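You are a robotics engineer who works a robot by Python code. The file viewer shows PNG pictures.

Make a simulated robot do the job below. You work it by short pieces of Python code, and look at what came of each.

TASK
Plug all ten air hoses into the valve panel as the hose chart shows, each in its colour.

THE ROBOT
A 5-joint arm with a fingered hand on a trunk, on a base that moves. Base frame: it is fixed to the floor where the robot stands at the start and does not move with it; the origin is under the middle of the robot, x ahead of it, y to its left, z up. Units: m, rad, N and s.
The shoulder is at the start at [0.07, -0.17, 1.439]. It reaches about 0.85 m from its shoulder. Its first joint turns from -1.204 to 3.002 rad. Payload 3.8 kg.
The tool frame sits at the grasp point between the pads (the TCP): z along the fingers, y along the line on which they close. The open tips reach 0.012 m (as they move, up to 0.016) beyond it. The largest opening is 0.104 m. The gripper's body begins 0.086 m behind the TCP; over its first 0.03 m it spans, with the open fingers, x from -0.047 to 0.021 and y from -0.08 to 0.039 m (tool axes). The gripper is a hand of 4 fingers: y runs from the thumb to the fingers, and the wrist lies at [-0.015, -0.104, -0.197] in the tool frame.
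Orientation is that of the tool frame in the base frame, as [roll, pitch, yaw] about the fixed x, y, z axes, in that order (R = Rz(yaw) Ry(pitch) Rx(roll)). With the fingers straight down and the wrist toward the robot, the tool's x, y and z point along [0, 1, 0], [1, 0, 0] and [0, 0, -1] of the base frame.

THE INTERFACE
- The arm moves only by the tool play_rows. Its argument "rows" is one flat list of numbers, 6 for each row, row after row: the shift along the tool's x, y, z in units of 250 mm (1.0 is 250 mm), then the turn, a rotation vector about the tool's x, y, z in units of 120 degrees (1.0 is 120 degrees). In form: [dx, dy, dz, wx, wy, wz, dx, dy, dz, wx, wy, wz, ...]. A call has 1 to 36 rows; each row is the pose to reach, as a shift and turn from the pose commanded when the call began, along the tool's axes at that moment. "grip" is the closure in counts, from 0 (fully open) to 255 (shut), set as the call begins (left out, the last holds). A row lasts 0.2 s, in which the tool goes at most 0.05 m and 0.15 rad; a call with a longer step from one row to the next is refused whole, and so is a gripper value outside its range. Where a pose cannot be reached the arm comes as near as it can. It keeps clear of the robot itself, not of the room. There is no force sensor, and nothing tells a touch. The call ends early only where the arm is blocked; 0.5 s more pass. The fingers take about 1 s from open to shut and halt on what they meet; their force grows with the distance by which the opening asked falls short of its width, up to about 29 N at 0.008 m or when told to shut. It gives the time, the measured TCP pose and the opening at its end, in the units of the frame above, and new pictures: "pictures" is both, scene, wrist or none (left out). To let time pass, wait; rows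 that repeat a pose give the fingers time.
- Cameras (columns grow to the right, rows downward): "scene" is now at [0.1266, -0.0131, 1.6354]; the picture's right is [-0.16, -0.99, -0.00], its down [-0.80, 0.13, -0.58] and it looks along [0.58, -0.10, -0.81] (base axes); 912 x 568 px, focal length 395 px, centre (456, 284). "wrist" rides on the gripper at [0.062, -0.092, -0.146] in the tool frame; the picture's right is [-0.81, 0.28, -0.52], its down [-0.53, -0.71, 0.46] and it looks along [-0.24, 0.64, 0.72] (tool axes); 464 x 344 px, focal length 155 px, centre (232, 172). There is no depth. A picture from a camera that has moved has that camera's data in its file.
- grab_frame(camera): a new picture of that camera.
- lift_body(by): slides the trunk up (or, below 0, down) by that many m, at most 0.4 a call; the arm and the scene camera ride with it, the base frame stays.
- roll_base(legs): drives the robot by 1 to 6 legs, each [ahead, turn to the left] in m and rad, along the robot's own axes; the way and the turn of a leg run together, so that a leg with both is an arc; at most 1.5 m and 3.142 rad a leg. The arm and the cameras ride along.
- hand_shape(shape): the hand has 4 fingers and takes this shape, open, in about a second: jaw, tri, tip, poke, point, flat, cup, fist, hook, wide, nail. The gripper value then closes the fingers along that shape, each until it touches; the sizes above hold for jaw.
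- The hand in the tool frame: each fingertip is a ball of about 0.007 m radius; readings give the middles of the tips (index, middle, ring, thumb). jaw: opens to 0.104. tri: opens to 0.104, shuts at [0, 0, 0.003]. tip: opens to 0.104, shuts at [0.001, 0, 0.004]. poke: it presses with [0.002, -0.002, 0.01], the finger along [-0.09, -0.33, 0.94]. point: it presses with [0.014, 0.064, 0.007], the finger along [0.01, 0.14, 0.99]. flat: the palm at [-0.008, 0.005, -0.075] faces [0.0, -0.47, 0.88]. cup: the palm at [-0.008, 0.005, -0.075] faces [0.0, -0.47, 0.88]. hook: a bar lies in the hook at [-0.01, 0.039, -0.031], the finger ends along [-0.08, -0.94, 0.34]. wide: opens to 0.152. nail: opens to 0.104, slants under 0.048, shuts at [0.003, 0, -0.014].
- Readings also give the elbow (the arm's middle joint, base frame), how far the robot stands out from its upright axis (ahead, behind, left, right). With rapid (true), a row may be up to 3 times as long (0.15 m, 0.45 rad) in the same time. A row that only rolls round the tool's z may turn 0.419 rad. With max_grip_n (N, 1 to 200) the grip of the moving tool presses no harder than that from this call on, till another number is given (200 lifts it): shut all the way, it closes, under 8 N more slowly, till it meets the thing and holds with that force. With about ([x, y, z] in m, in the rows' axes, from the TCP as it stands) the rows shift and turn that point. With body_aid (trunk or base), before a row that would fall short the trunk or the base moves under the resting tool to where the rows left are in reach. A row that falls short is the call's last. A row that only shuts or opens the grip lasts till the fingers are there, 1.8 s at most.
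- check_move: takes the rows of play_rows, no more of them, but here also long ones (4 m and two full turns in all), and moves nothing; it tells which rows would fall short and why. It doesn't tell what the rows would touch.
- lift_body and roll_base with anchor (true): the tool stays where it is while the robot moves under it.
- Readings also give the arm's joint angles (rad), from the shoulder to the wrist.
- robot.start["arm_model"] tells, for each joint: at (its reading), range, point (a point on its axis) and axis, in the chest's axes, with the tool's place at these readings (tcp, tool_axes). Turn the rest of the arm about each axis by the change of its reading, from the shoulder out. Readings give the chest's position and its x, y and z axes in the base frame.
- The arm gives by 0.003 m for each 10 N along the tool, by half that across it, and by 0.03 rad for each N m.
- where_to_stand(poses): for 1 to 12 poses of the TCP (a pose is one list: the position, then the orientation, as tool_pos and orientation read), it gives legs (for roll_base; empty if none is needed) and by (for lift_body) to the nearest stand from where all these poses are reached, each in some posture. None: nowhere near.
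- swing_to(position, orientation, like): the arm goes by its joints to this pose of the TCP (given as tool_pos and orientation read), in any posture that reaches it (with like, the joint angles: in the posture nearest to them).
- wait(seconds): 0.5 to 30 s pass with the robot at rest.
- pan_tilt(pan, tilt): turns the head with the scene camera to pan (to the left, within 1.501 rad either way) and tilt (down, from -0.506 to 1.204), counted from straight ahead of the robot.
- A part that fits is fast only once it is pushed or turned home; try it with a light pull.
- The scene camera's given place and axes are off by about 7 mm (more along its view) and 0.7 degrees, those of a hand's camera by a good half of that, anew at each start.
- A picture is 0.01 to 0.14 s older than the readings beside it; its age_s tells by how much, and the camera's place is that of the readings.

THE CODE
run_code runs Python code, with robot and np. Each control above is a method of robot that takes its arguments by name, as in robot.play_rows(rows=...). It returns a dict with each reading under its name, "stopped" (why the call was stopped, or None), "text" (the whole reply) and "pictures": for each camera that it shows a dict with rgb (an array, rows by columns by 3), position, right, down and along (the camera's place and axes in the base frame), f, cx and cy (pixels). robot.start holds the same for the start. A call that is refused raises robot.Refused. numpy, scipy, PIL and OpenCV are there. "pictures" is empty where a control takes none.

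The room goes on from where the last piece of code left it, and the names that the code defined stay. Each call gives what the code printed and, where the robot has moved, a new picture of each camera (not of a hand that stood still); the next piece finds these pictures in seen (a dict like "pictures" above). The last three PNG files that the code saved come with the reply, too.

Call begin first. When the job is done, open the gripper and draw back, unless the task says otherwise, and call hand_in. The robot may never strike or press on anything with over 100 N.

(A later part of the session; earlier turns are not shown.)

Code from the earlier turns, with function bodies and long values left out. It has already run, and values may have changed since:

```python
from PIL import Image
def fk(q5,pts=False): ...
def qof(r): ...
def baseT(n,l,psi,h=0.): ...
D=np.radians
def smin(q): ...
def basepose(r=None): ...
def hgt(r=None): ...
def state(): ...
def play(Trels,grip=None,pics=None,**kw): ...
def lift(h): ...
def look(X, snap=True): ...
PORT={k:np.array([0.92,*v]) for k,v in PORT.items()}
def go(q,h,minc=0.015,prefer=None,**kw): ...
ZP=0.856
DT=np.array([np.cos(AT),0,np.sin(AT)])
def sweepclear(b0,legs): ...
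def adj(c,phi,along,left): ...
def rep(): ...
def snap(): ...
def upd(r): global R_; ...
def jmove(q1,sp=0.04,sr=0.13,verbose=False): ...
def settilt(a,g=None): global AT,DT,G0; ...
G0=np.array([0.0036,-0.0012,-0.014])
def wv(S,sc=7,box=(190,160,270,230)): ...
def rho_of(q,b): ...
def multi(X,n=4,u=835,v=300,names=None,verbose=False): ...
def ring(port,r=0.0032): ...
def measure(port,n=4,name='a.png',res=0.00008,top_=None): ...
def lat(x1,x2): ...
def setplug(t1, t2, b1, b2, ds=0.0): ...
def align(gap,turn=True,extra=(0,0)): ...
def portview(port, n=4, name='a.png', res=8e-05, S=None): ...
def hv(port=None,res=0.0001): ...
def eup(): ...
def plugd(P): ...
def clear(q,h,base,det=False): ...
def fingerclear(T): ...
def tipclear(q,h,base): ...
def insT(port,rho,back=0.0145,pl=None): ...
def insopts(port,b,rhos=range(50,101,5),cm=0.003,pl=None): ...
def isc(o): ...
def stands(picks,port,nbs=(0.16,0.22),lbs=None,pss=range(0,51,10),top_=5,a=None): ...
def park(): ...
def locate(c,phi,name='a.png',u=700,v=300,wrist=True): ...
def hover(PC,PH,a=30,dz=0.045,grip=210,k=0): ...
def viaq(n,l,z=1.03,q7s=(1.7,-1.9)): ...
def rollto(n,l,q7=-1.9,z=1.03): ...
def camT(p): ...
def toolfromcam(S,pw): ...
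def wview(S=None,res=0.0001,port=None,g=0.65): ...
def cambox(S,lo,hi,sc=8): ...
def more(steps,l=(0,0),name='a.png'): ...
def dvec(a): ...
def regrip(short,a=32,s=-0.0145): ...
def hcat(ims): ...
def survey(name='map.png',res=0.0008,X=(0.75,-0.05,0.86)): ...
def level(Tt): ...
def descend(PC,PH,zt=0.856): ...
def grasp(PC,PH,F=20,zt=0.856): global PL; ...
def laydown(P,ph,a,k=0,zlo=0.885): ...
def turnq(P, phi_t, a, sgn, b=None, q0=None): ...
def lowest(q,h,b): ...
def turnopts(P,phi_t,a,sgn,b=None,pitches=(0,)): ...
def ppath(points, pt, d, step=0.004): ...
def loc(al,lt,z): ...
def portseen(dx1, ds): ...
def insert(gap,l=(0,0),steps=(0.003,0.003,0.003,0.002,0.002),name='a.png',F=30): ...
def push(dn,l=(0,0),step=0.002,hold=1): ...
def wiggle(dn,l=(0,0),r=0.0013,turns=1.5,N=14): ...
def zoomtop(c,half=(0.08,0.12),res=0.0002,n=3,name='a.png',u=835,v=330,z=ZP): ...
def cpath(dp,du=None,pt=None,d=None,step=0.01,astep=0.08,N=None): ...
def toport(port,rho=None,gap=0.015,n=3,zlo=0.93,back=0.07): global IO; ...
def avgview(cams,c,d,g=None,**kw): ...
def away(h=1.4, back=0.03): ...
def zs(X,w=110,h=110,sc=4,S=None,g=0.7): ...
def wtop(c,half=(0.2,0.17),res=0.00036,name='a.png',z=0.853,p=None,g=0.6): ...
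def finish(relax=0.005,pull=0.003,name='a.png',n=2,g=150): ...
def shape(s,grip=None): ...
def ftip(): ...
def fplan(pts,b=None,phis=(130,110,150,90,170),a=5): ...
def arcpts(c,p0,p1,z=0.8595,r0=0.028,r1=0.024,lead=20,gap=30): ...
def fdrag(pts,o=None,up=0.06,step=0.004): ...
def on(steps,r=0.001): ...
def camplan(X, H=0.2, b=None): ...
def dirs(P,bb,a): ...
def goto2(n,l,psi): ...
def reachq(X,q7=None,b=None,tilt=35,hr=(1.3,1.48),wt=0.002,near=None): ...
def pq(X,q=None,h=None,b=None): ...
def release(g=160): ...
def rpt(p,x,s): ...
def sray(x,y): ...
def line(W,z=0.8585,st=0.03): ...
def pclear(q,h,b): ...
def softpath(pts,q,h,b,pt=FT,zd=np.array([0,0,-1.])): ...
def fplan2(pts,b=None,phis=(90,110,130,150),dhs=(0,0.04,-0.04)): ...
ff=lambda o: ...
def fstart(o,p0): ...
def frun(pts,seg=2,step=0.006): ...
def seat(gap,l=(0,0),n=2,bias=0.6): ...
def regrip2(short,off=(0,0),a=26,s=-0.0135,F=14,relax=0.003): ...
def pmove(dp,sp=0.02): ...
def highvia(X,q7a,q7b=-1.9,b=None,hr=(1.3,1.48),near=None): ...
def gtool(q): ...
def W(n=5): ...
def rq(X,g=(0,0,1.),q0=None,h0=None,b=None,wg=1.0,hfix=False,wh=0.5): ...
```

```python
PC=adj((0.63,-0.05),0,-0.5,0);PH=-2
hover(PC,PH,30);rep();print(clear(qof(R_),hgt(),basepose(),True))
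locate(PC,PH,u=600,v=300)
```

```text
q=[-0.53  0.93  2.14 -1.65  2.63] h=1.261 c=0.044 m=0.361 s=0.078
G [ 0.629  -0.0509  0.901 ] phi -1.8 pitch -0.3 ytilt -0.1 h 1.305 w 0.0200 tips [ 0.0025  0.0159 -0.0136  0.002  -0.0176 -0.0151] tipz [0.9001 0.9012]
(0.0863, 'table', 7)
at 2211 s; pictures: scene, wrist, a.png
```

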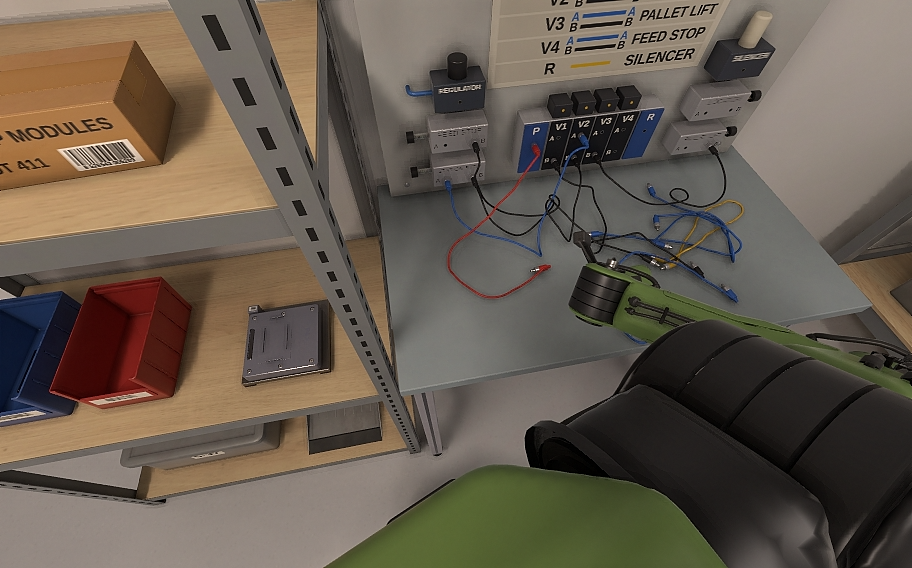

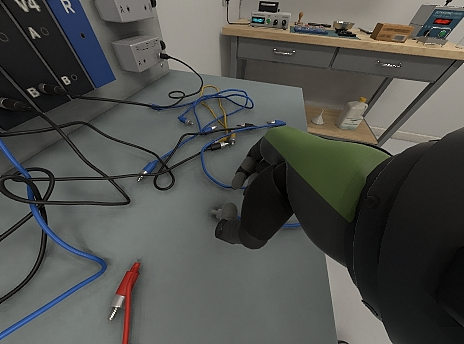

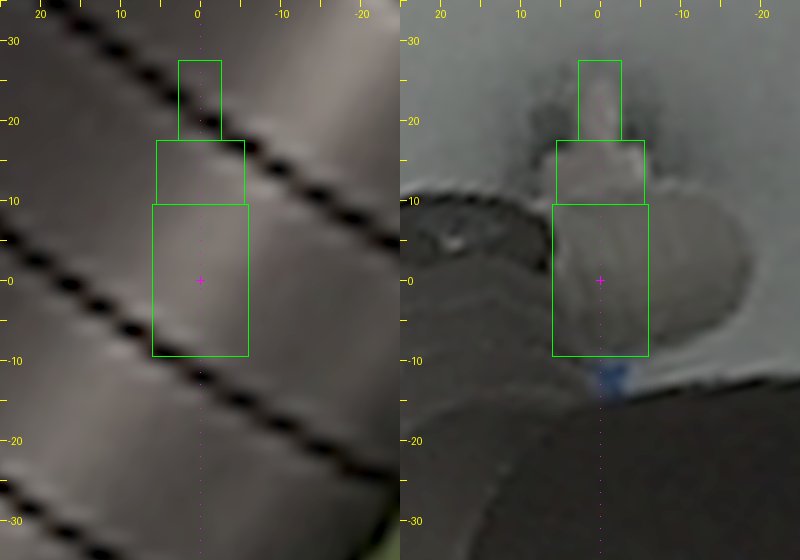

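```python
PH=0;print(grasp(PC,PH,20,0.8555))
b=basepose();qv,hv_=viaq(0.68,0.15,1.03,(1.7,-1.9));qv[4]=1.7;q0=qof(R_)
for t in np.linspace(0,1,7):
    q=q0+(qv-q0)*t;T=baseT(*b,1.35)@fk(q);u=T[:3,:3]@DT;print(np.round((T@np.r_[G0,1])[:3],2),'phi %.0f'%np.degrees(np.arctan2(u[1],u[0])),gtool(q),round(smin(q),3))
```

```text
G [ 0.6273 -0.0481  0.8576] phi -0.1 pitch 0.1 ytilt -0.2 h 1.259 w 0.0206 tips [ 0.0025  0.0159 -0.0136  0.0027 -0.0168 -0.0156] tipz [0.8567 0.8586]
G [ 0.6273 -0.0476  0.8576] phi -0.1 pitch 0.2 ytilt -0.2 h 1.258 w 0.0117 tips [ 0.0032  0.0114 -0.0145  0.0026 -0.0132 -0.0156] tipz [0.8578 0.8585]
G [ 0.6276 -0.0494  0.886 ] phi -0.2 pitch 0.2 ytilt -0.1 h 1.287 w 0.0063 tips [ 0.0042  0.0089 -0.0145  0.0011 -0.0117 -0.0148] tipz [0.8867 0.8855]
True
via [-1.05  2.3   2.   -0.1   0.  ] h 1.40 [0.6789 0.1421 1.03  ] tilt 22
[ 0.63 -0.05  0.95] phi -0 [-0. -0.  1.] 0.076
[ 0.67 -0.05  0.97] phi 22 [ 0.06 -0.13  0.99] 0.04
[ 0.7  -0.02  0.99] phi 45 [ 0.19 -0.2   0.96] 0.003
[0.72 0.02 0.99] phi 69 [ 0.36 -0.19  0.92] 0.03
[0.71 0.06 0.99] phi 96 [ 0.49 -0.08  0.87] 0.06
[0.68 0.1  0.98] phi 127 [0.54 0.09 0.84] 0.086
[0.64 0.14 0.97] phi 157 [0.47 0.26 0.84] 0.107
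at 2217 s; pictures: scene, wrist, a.png
```

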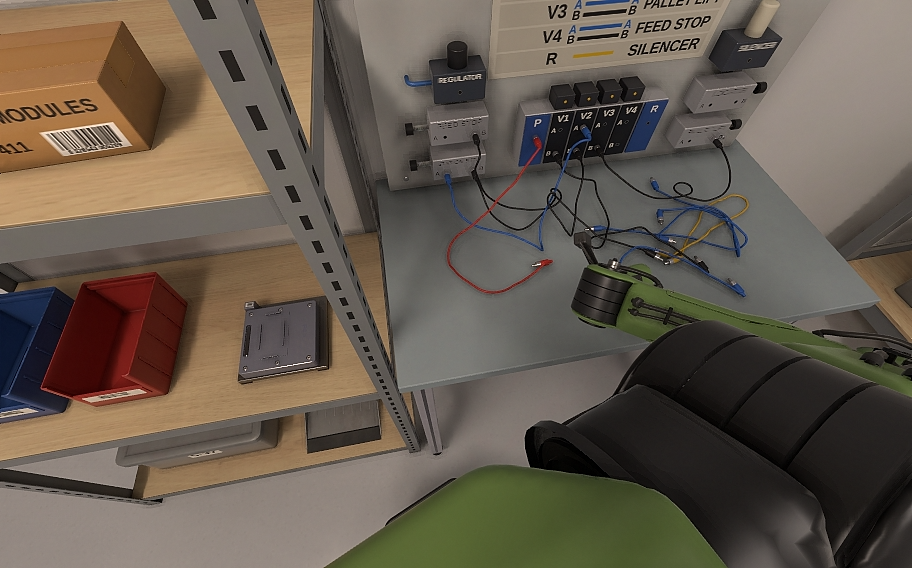

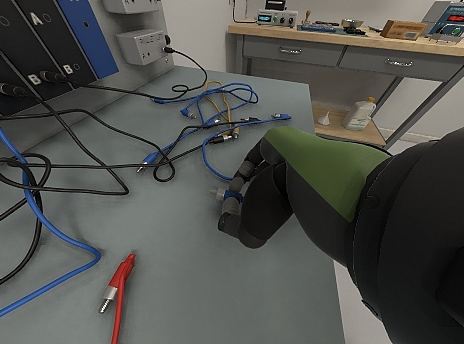

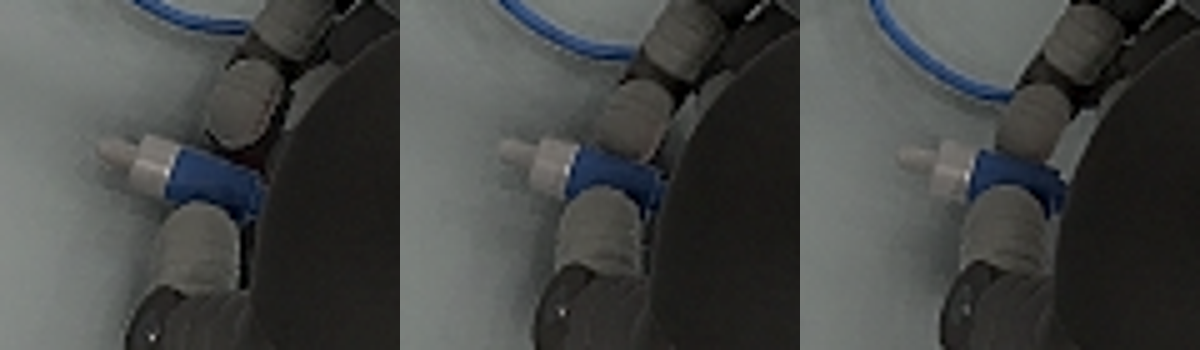

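```python
lift(1.39);qv[4]=0.6
print(jmove(qv,sp=0.03,sr=0.11));rep();lift(1.42);qv[4]=-1.9;print(jmove(qv,sp=0.03,sr=0.13));rep()
b=basepose();print(sweepclear(b,[[0,D(10)],[0.055,0]]));upd(robot.roll_base(legs=[[0,D(10)],[0.055,0]]));state();rep()
look((0.75,0.1,0.92));hcat([zs((0.72,0.05,0.92),w=150,h=110,sc=3),wv(snap(),5)]).save('a.png')
```

```text
True
G [0.6748 0.1197 1.0108] phi -132.3 pitch -44.9 ytilt -24.5 h 1.393 w 0.0060 tips [ 0.0042  0.0089 -0.0145  0.0019 -0.0117 -0.0155] tipz [1.0069 1.017 ]
True
G [0.6906 0.1732 1.0596] phi 18.2 pitch -8.3 ytilt -56.3 h 1.418 w 0.0064 tips [ 0.0042  0.0089 -0.0145  0.0019 -0.0117 -0.0155] tipz [1.0516 1.0689]
0.0674894631868412
t=2235 base n 0.217 l 0.315 psi 30.4 h 1.419 q [-1.052  2.3    2.004 -0.105 -1.897] tcp [0.7471 0.3042 1.0502] w 0.0061 out [0.462, 0.272, 0.309, 0.5]
G [0.75   0.2932 1.0592] phi 28.2 pitch -8.0 ytilt -56.2 h 1.419 w 0.0061 tips [ 0.0042  0.0089 -0.0145  0.0021 -0.0116 -0.0149] tipz [1.0512 1.0681]
at 2237 s; pictures: scene, wrist, a.png
```

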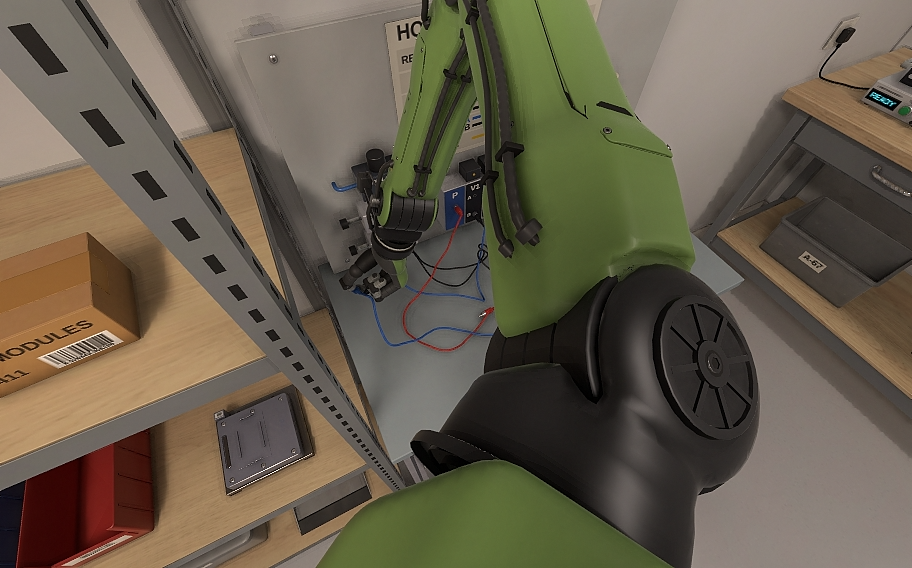

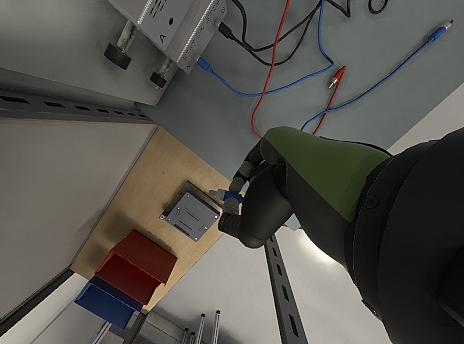

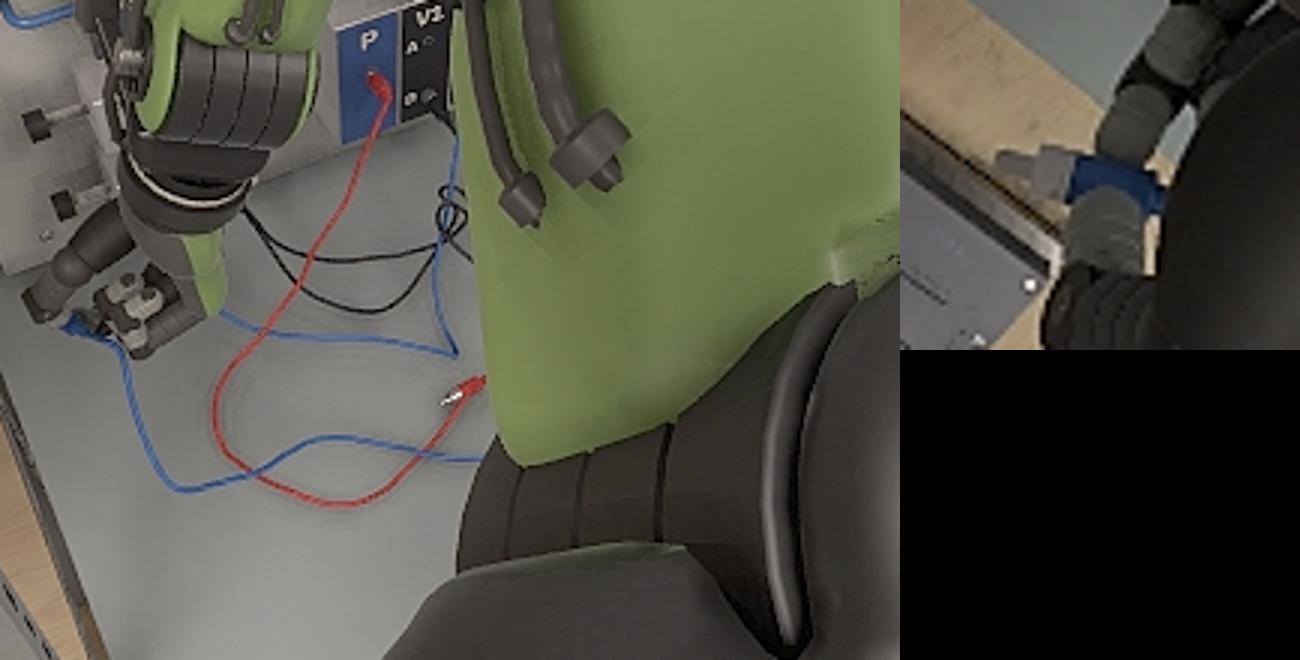

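```python
im=toport('FA',82,gap=0.012,zlo=0.99)
```

```text
rho=80 q=[-0.76  1.88  1.56  0.4  -1.76] h=1.273 c=0.006 fc=0.012 vis=11.325 m=0.395 s=0.1
rho 90
tip gap 10.9 mm; port at x1 0.2 x2 0.7; dir [ 1.     -0.0027 -0.0017] e [-0.5193 -0.8546] [-0.9227  0.3856] reg shift [1.3 0.6 1.1] w 0.0061
at 2248 s; pictures: scene, wrist, a.png
```

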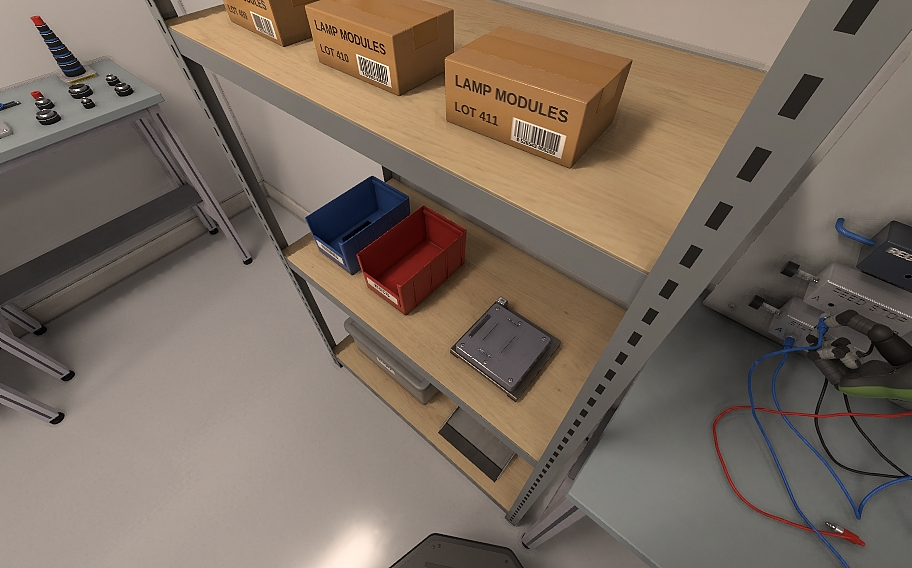

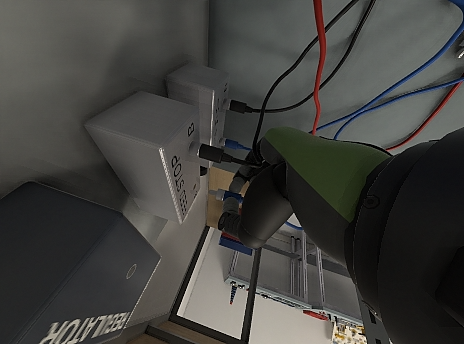

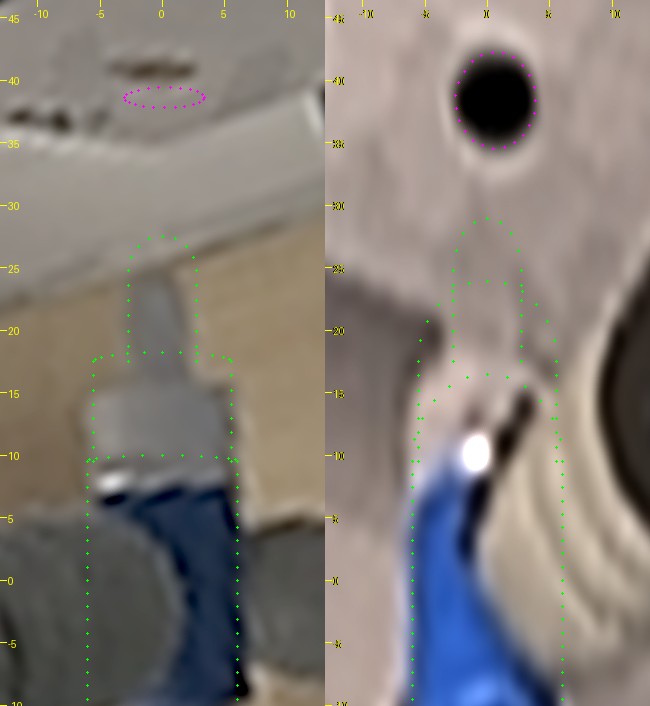

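```python
setplug(-0.8,0.0,0.2,0.2,-2.7);portseen(-1.0,2.2);align(0.003);print('rho',rho_of(qof(R_),basepose()),clear(qof(R_),hgt(),basepose(),True));im=measure('FA',3)
```

```text
plug in hand [ 0.0013 -0.0022 -0.0124] a 25.6 b -2.4
move [12.8 -0.5  0.4]
rho 85.55305484358713 (0.0167, 'plug', 6)
tip gap 2.4 mm; port at x1 -0.5 x2 0.1; dir [1.     0.0059 0.0008] e [-0.5835 -0.8121] [-0.9186  0.395 ] reg shift [-0.1 -1.3 -0.5] w 0.0061
at 2253 s; pictures: scene, wrist, a.png
```

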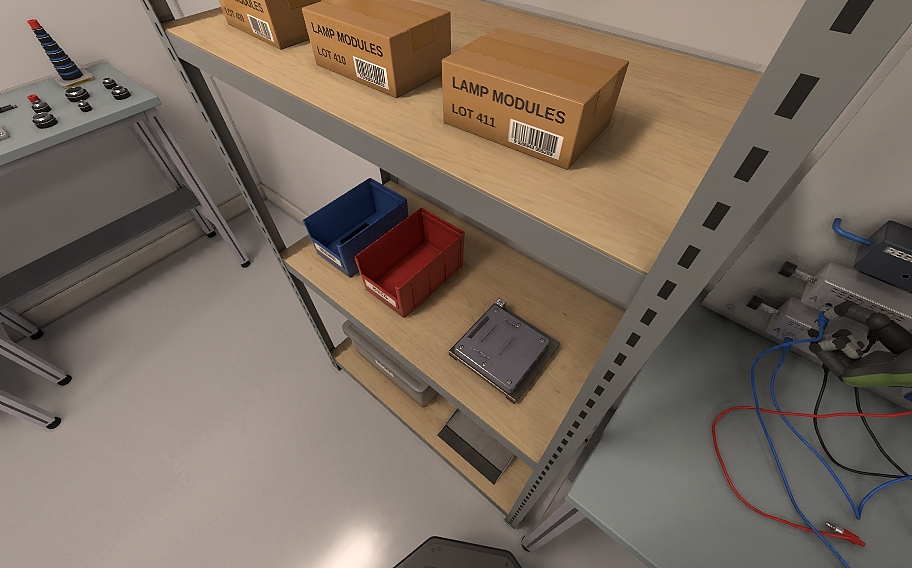

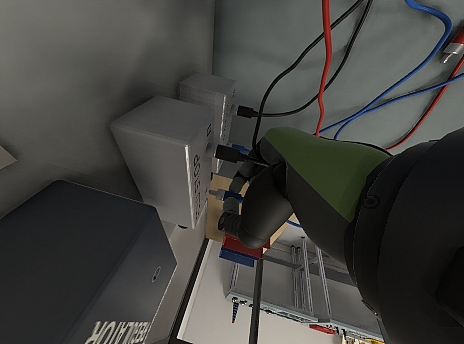

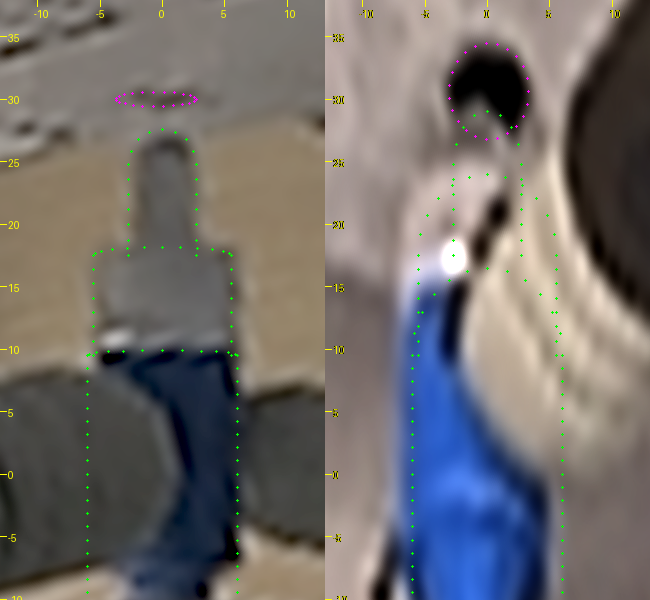

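```python
seat(0.0026,(-0.2,0.8),3)
```

```text
push 3.1 -> tip [ 1.  -0.4  1.8] w 0.0061
wiggle 3.5 -> tip [3.6 0.3 1. ] w 0.0049
wiggle 3.0 -> tip [ 5.2 -0.   2.1] w 0.0045
wiggle 3.0 -> tip [ 7.6 -1.1  1.8] w 0.0044
(0.0099, 'plug', 6) rho 82
at 2266 s; pictures: scene, wrist, a.png
```

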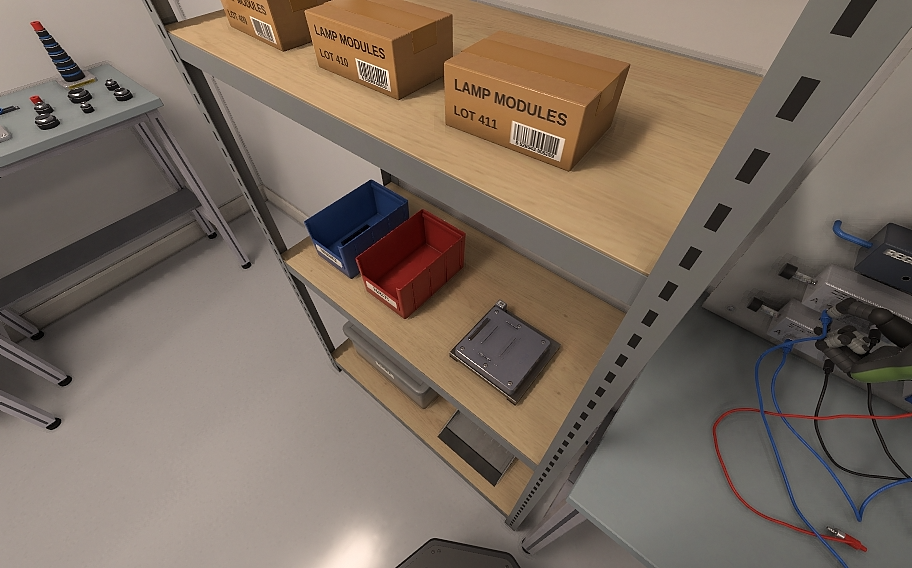

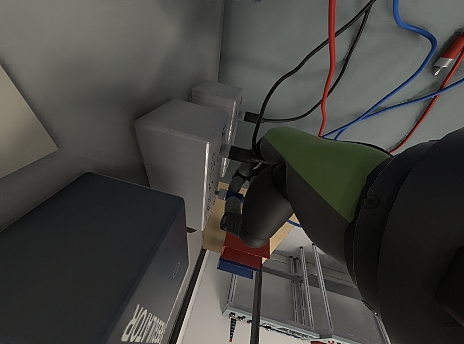

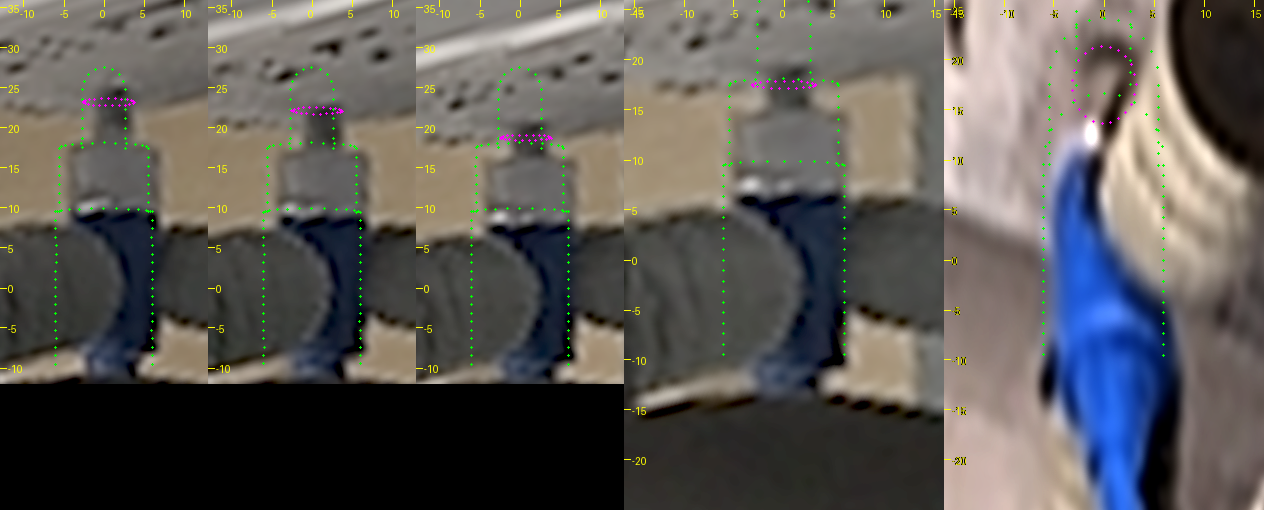

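```python
on([(3,(-0.3,-0.4)),(3,(0,0)),(2.5,(0,0))])
```

```text
wiggle 3.0 -> tip [9.4 0.1 0.5] w 0.0043
wiggle 3.0 -> tip [13.1 -0.2  0.8] w 0.0044
wiggle 2.5 -> tip [13.3 -0.4  0.8] w 0.0052
(0.0063, 'plug', 6) rho 78
at 2278 s; pictures: scene, wrist, a.png
```

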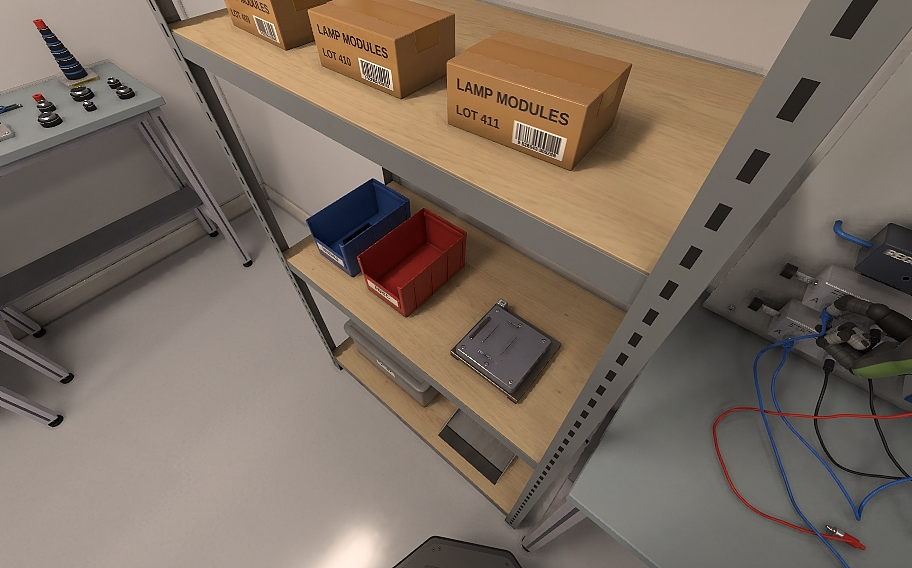

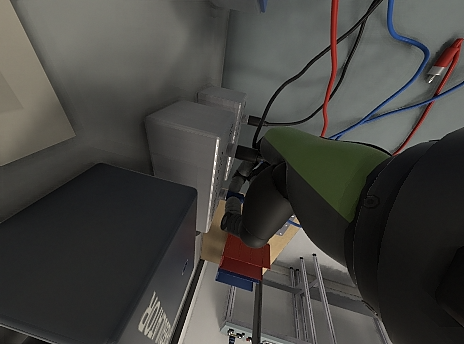

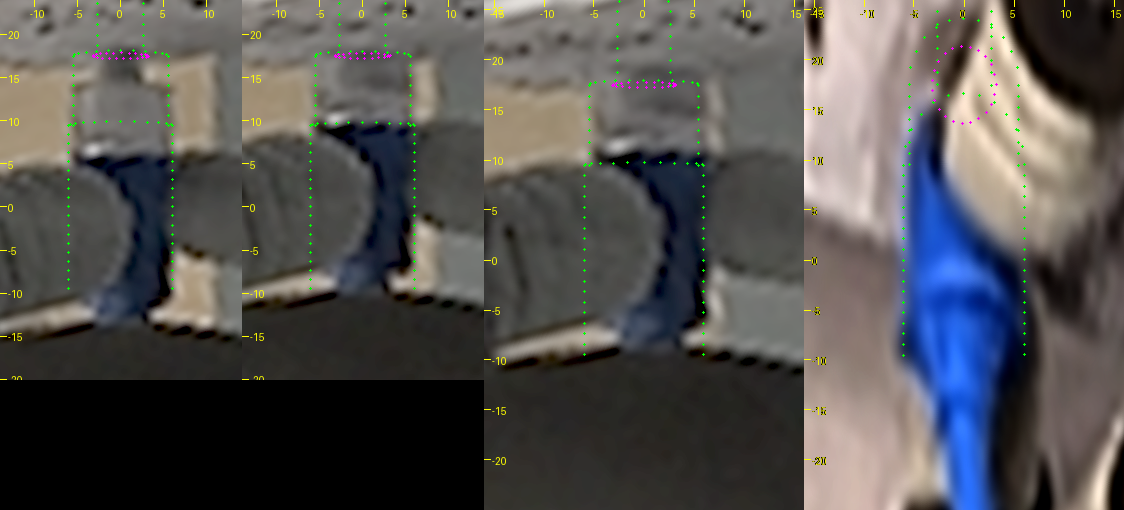

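```python
Image.fromarray(zs(PORT['FA']-[0.05,0,0.01],w=55,h=55,sc=7)).save('a.png')
```

```text
at 2278 s; pictures: a.png
```

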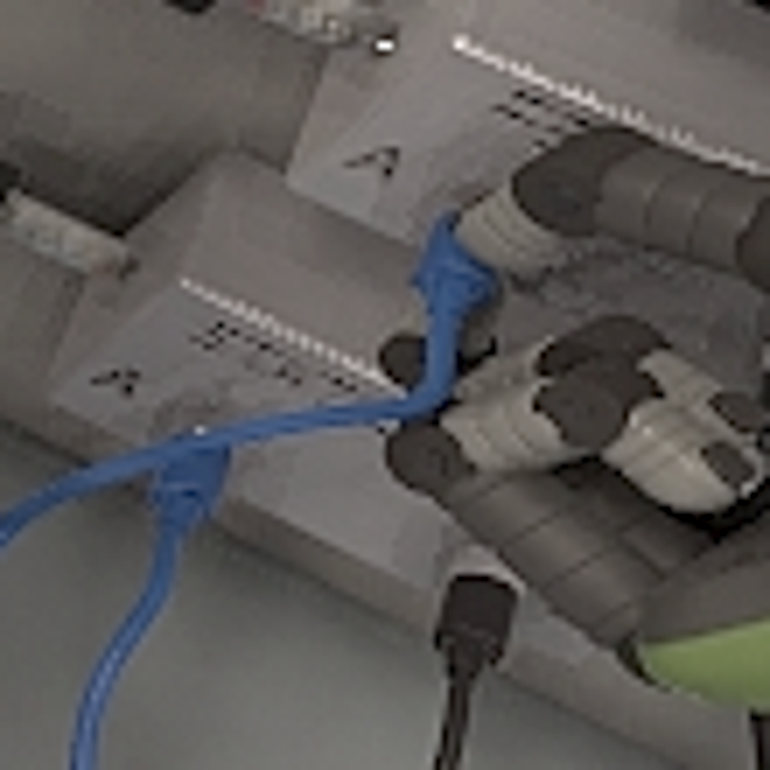

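```python
finish(0.005,g=165)
Image.fromarray(zs(PORT['FA']-[0.05,0,0],w=70,h=70,sc=5)).save('b.png')
```

```text
push -5.0 -> tip [13.1 -0.7  0.6] w 0.0046
push -3.0 -> tip [11.7 -1.4 -0.2] w 0.0044
push -1.0 -> tip [11.4 -1.4 -0.1] w 0.0043
push 2.1 -> tip [11.3 -1.2 -0.1] w 0.0041
at 2290 s; pictures: scene, wrist, a.png, b.png
```

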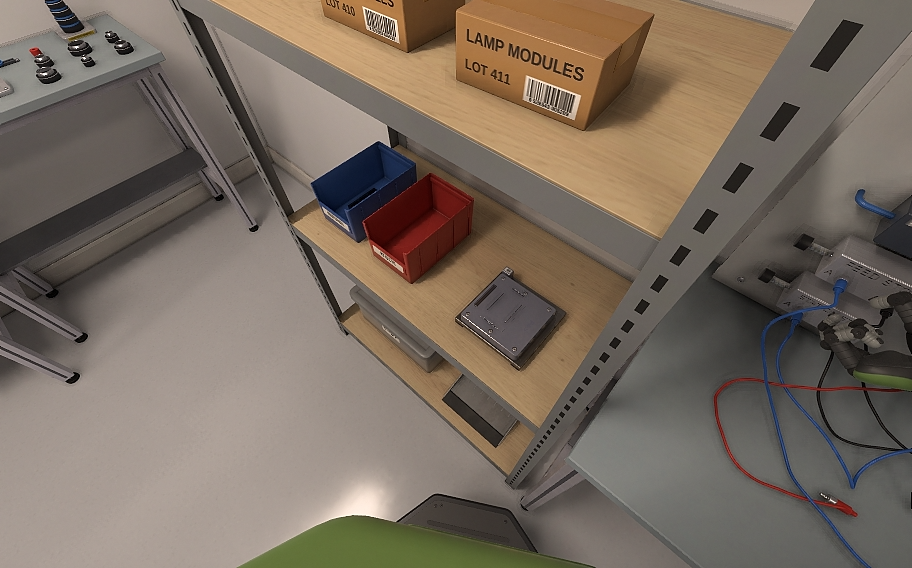

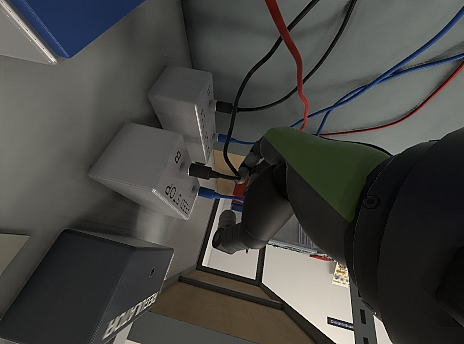

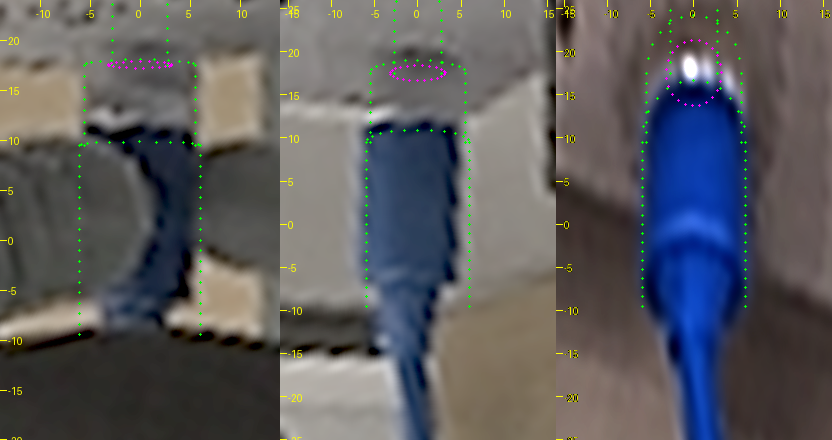

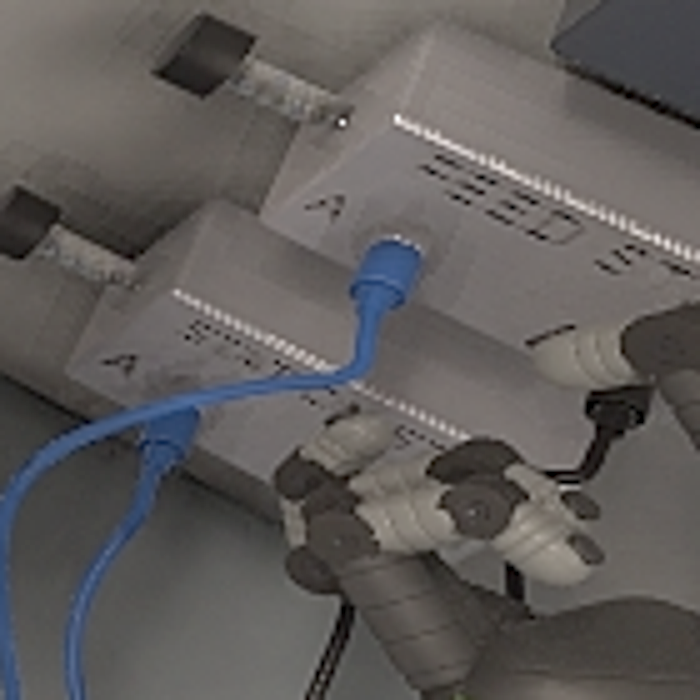

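```python
pmove([-0.04,-0.005,0.01]);lift(1.45);play([np.eye(4)],grip=210);rollto(0.70,0.15,q7=1.0,z=1.1)
s,q,h=camplan([0.68,0.02,0.856],H=0.28);print(s,q,h)
print(go(q,h));state()
wtop((0.72,0.0),half=(0.22,0.33),res=0.0005,name='a.png')
S,ps=survey('b.png',X=(0.7,0.0,0.86))
```

```text
via [-1.05  1.7   2.2  -0.6   0.  ] h 1.47 [0.695  0.1582 1.0609] tilt 30
0.527719718337047 [-1.0532  1.7369  1.9552 -0.467  -0.4875] 1.4326308916537849
True
t=2310 base n 0.219 l 0.316 psi 30.4 h 1.432 q [-1.058  1.74   1.948 -0.456 -0.482] tcp [0.7862 0.0909 1.0076] w 0.0172 out [0.382, 0.272, 0.309, 0.573]
at 2311 s; pictures: scene, wrist, a.png, b.png
```

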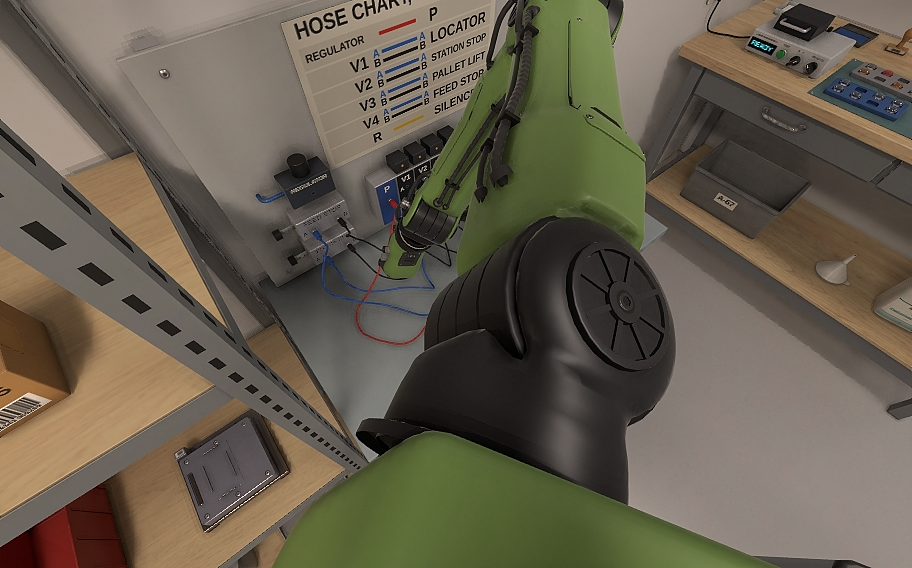

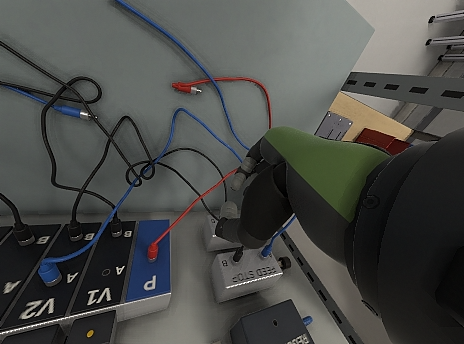

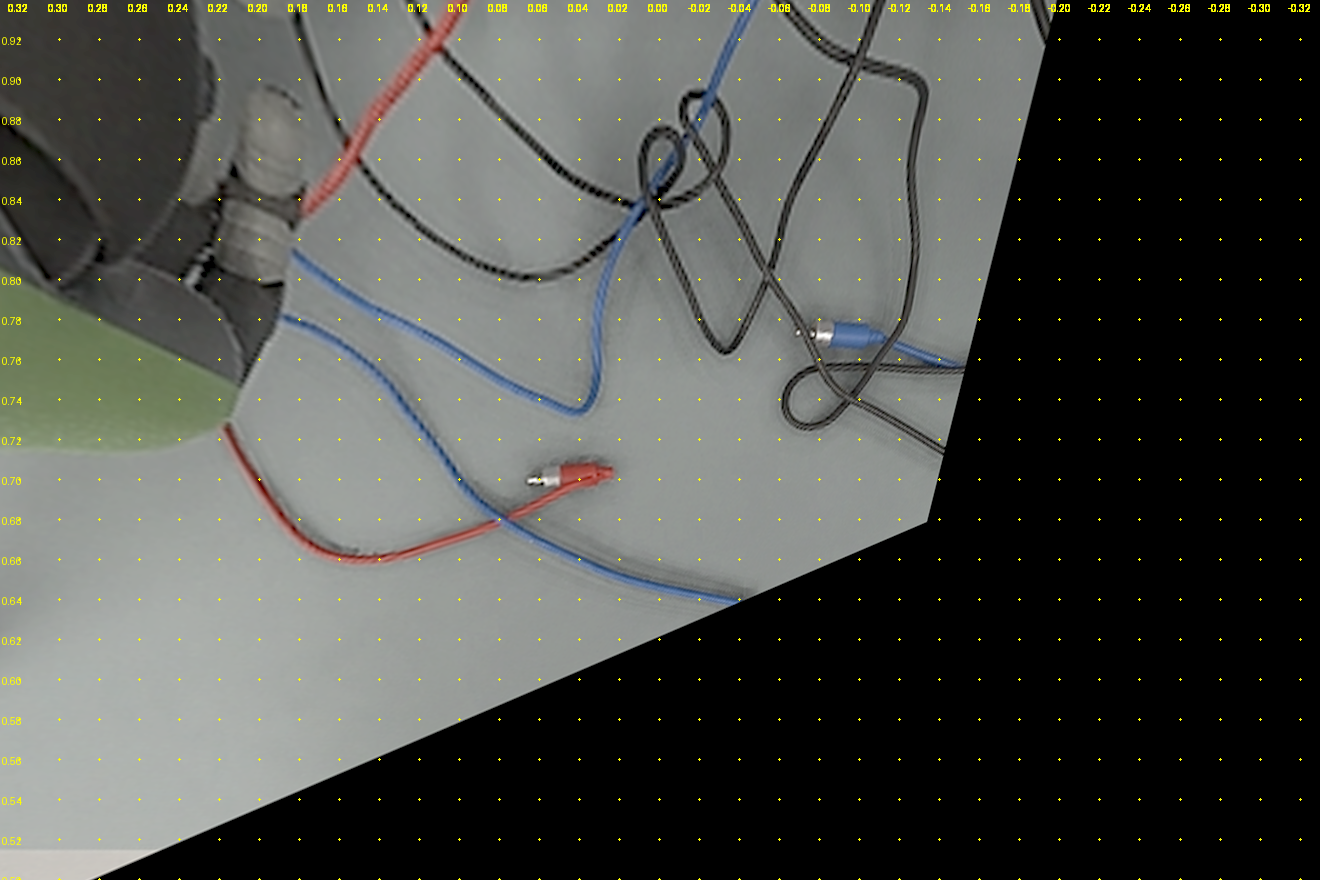

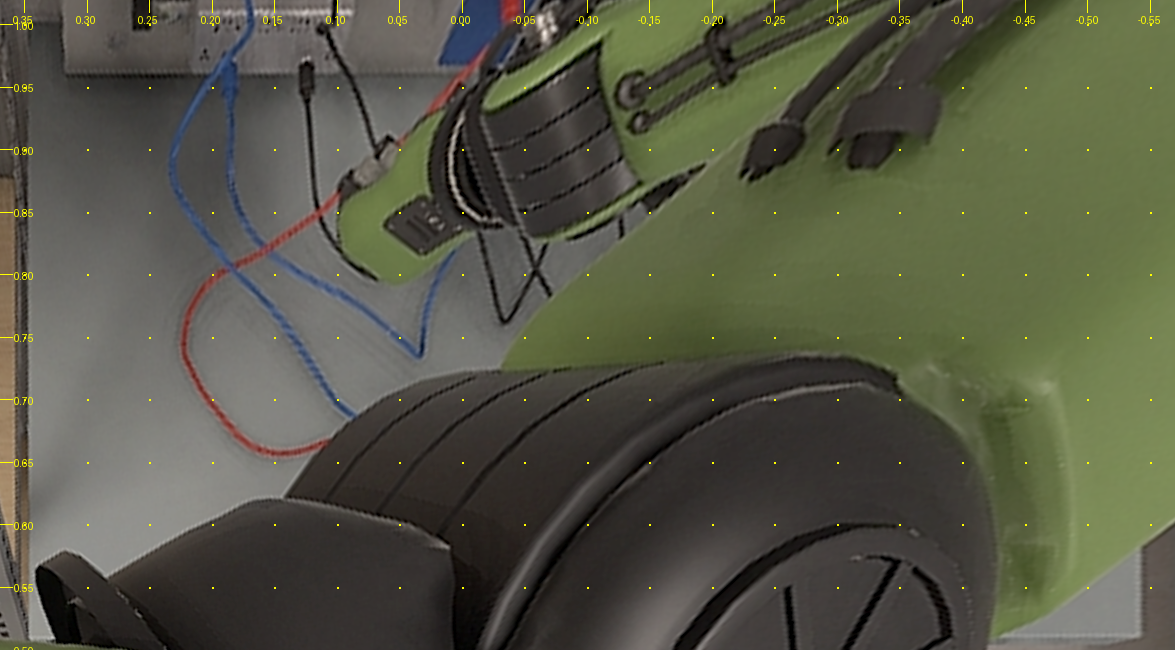

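```python
print(park());lift(1.47);upd(robot.roll_base(legs=[[-0.05,0]]))
print(goto2(0.2,-0.2,30))
s,q,h=camplan([0.74,-0.28,0.856],H=0.24);print(s,q,h)
print(go(q,h));state()
wtop((0.75,-0.27),half=(0.16,0.22),res=0.00035,name='a.png')
```

```text
True
t=2332 base n 0.192 l -0.204 psi 31.7 h 1.470 q [-0.702  1.3    2.094 -0.291  1.396] tcp [ 0.7007 -0.2656  1.0839] w 0.0172 out [0.449, 0.272, 0.309, 0.571]
t=2333 base n 0.191 l -0.207 psi 29.8 h 1.470 q [-0.702  1.3    2.094 -0.291  1.396] tcp [ 0.6987 -0.283   1.0844] w 0.0172 out [0.448, 0.272, 0.309, 0.572]
True
1.333190702880617 [-1.0557  2.473   1.8682 -0.3662  0.5912] 1.3394640598697931
True
t=2339 base n 0.192 l -0.207 psi 29.9 h 1.338 q [-1.051  2.466  1.876 -0.374  0.586] tcp [ 0.8465 -0.2819  0.9943] w 0.0172 out [0.551, 0.272, 0.309, 0.455]
at 2339 s; pictures: scene, wrist, a.png
```

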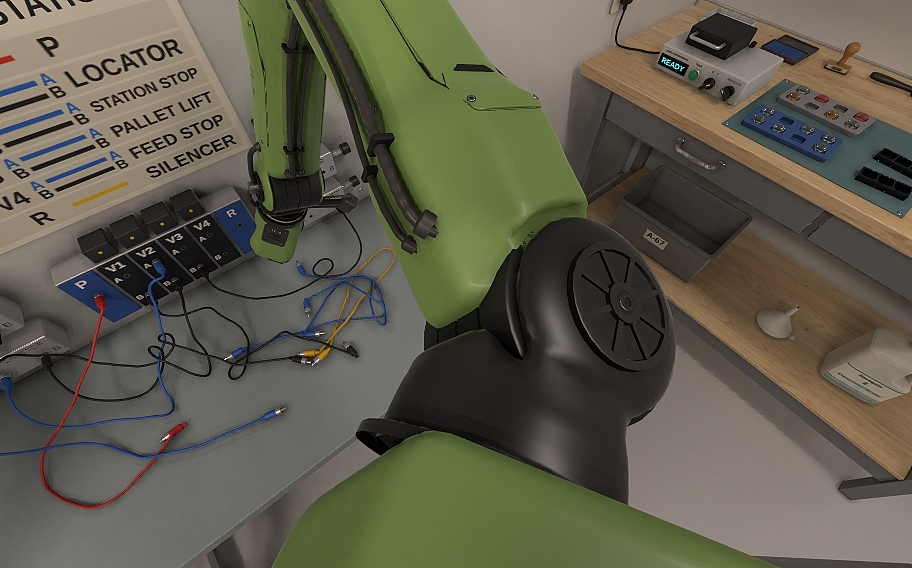

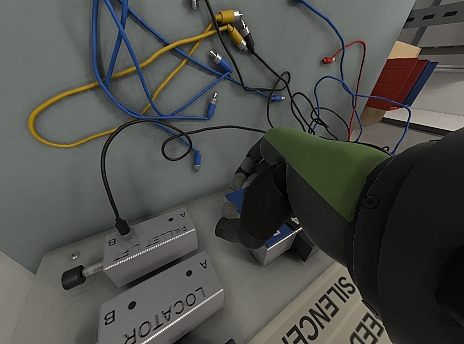

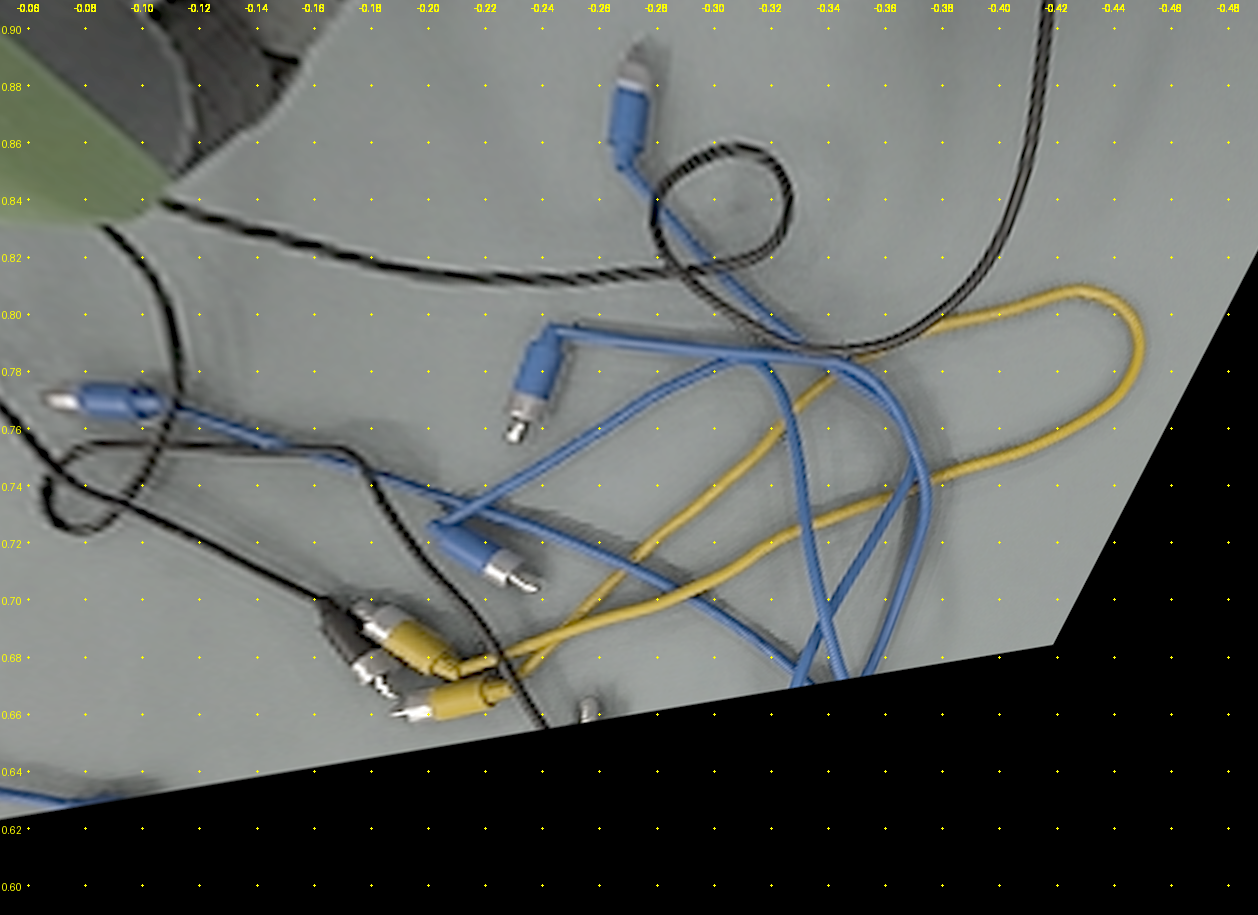

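```python
print(dirs((0.78,-0.238),basepose(),10),dirs((0.78,-0.238),basepose(),20))
PC=np.array([0.780,-0.238,ZP]);PH=161
print(park());locate(PC,PH,u=700,v=300,name='b.png')
hover(PC,PH,10,dz=0.06);rep();print(clear(qof(R_),hgt(),basepose(),True))
locate(PC,PH,u=700,v=300)
```

```text
[70, 100, 110, 120, 130, 140, 150] [60, 70, 90, 100, 110, 120, 130]
True
Traceback (most recent call last):
  File "code312", line 4, in <module>
    hover(PC,PH,10,dz=0.06);rep();print(clear(qof(R_),hgt(),basepose(),True))
    ~~~~~^^^^^^^^^^^^^^^^^^
  File "code58", line 3, in hover
    settilt(a);oo=pickopts(PC+[0,0,0.002],D(PH),basepose());assert oo,'no pick posture';o=oo[k];print(fmt(o))
                                                                   ^^
AssertionError: no pick posture
at 2346 s; pictures: scene, wrist, b.png
```

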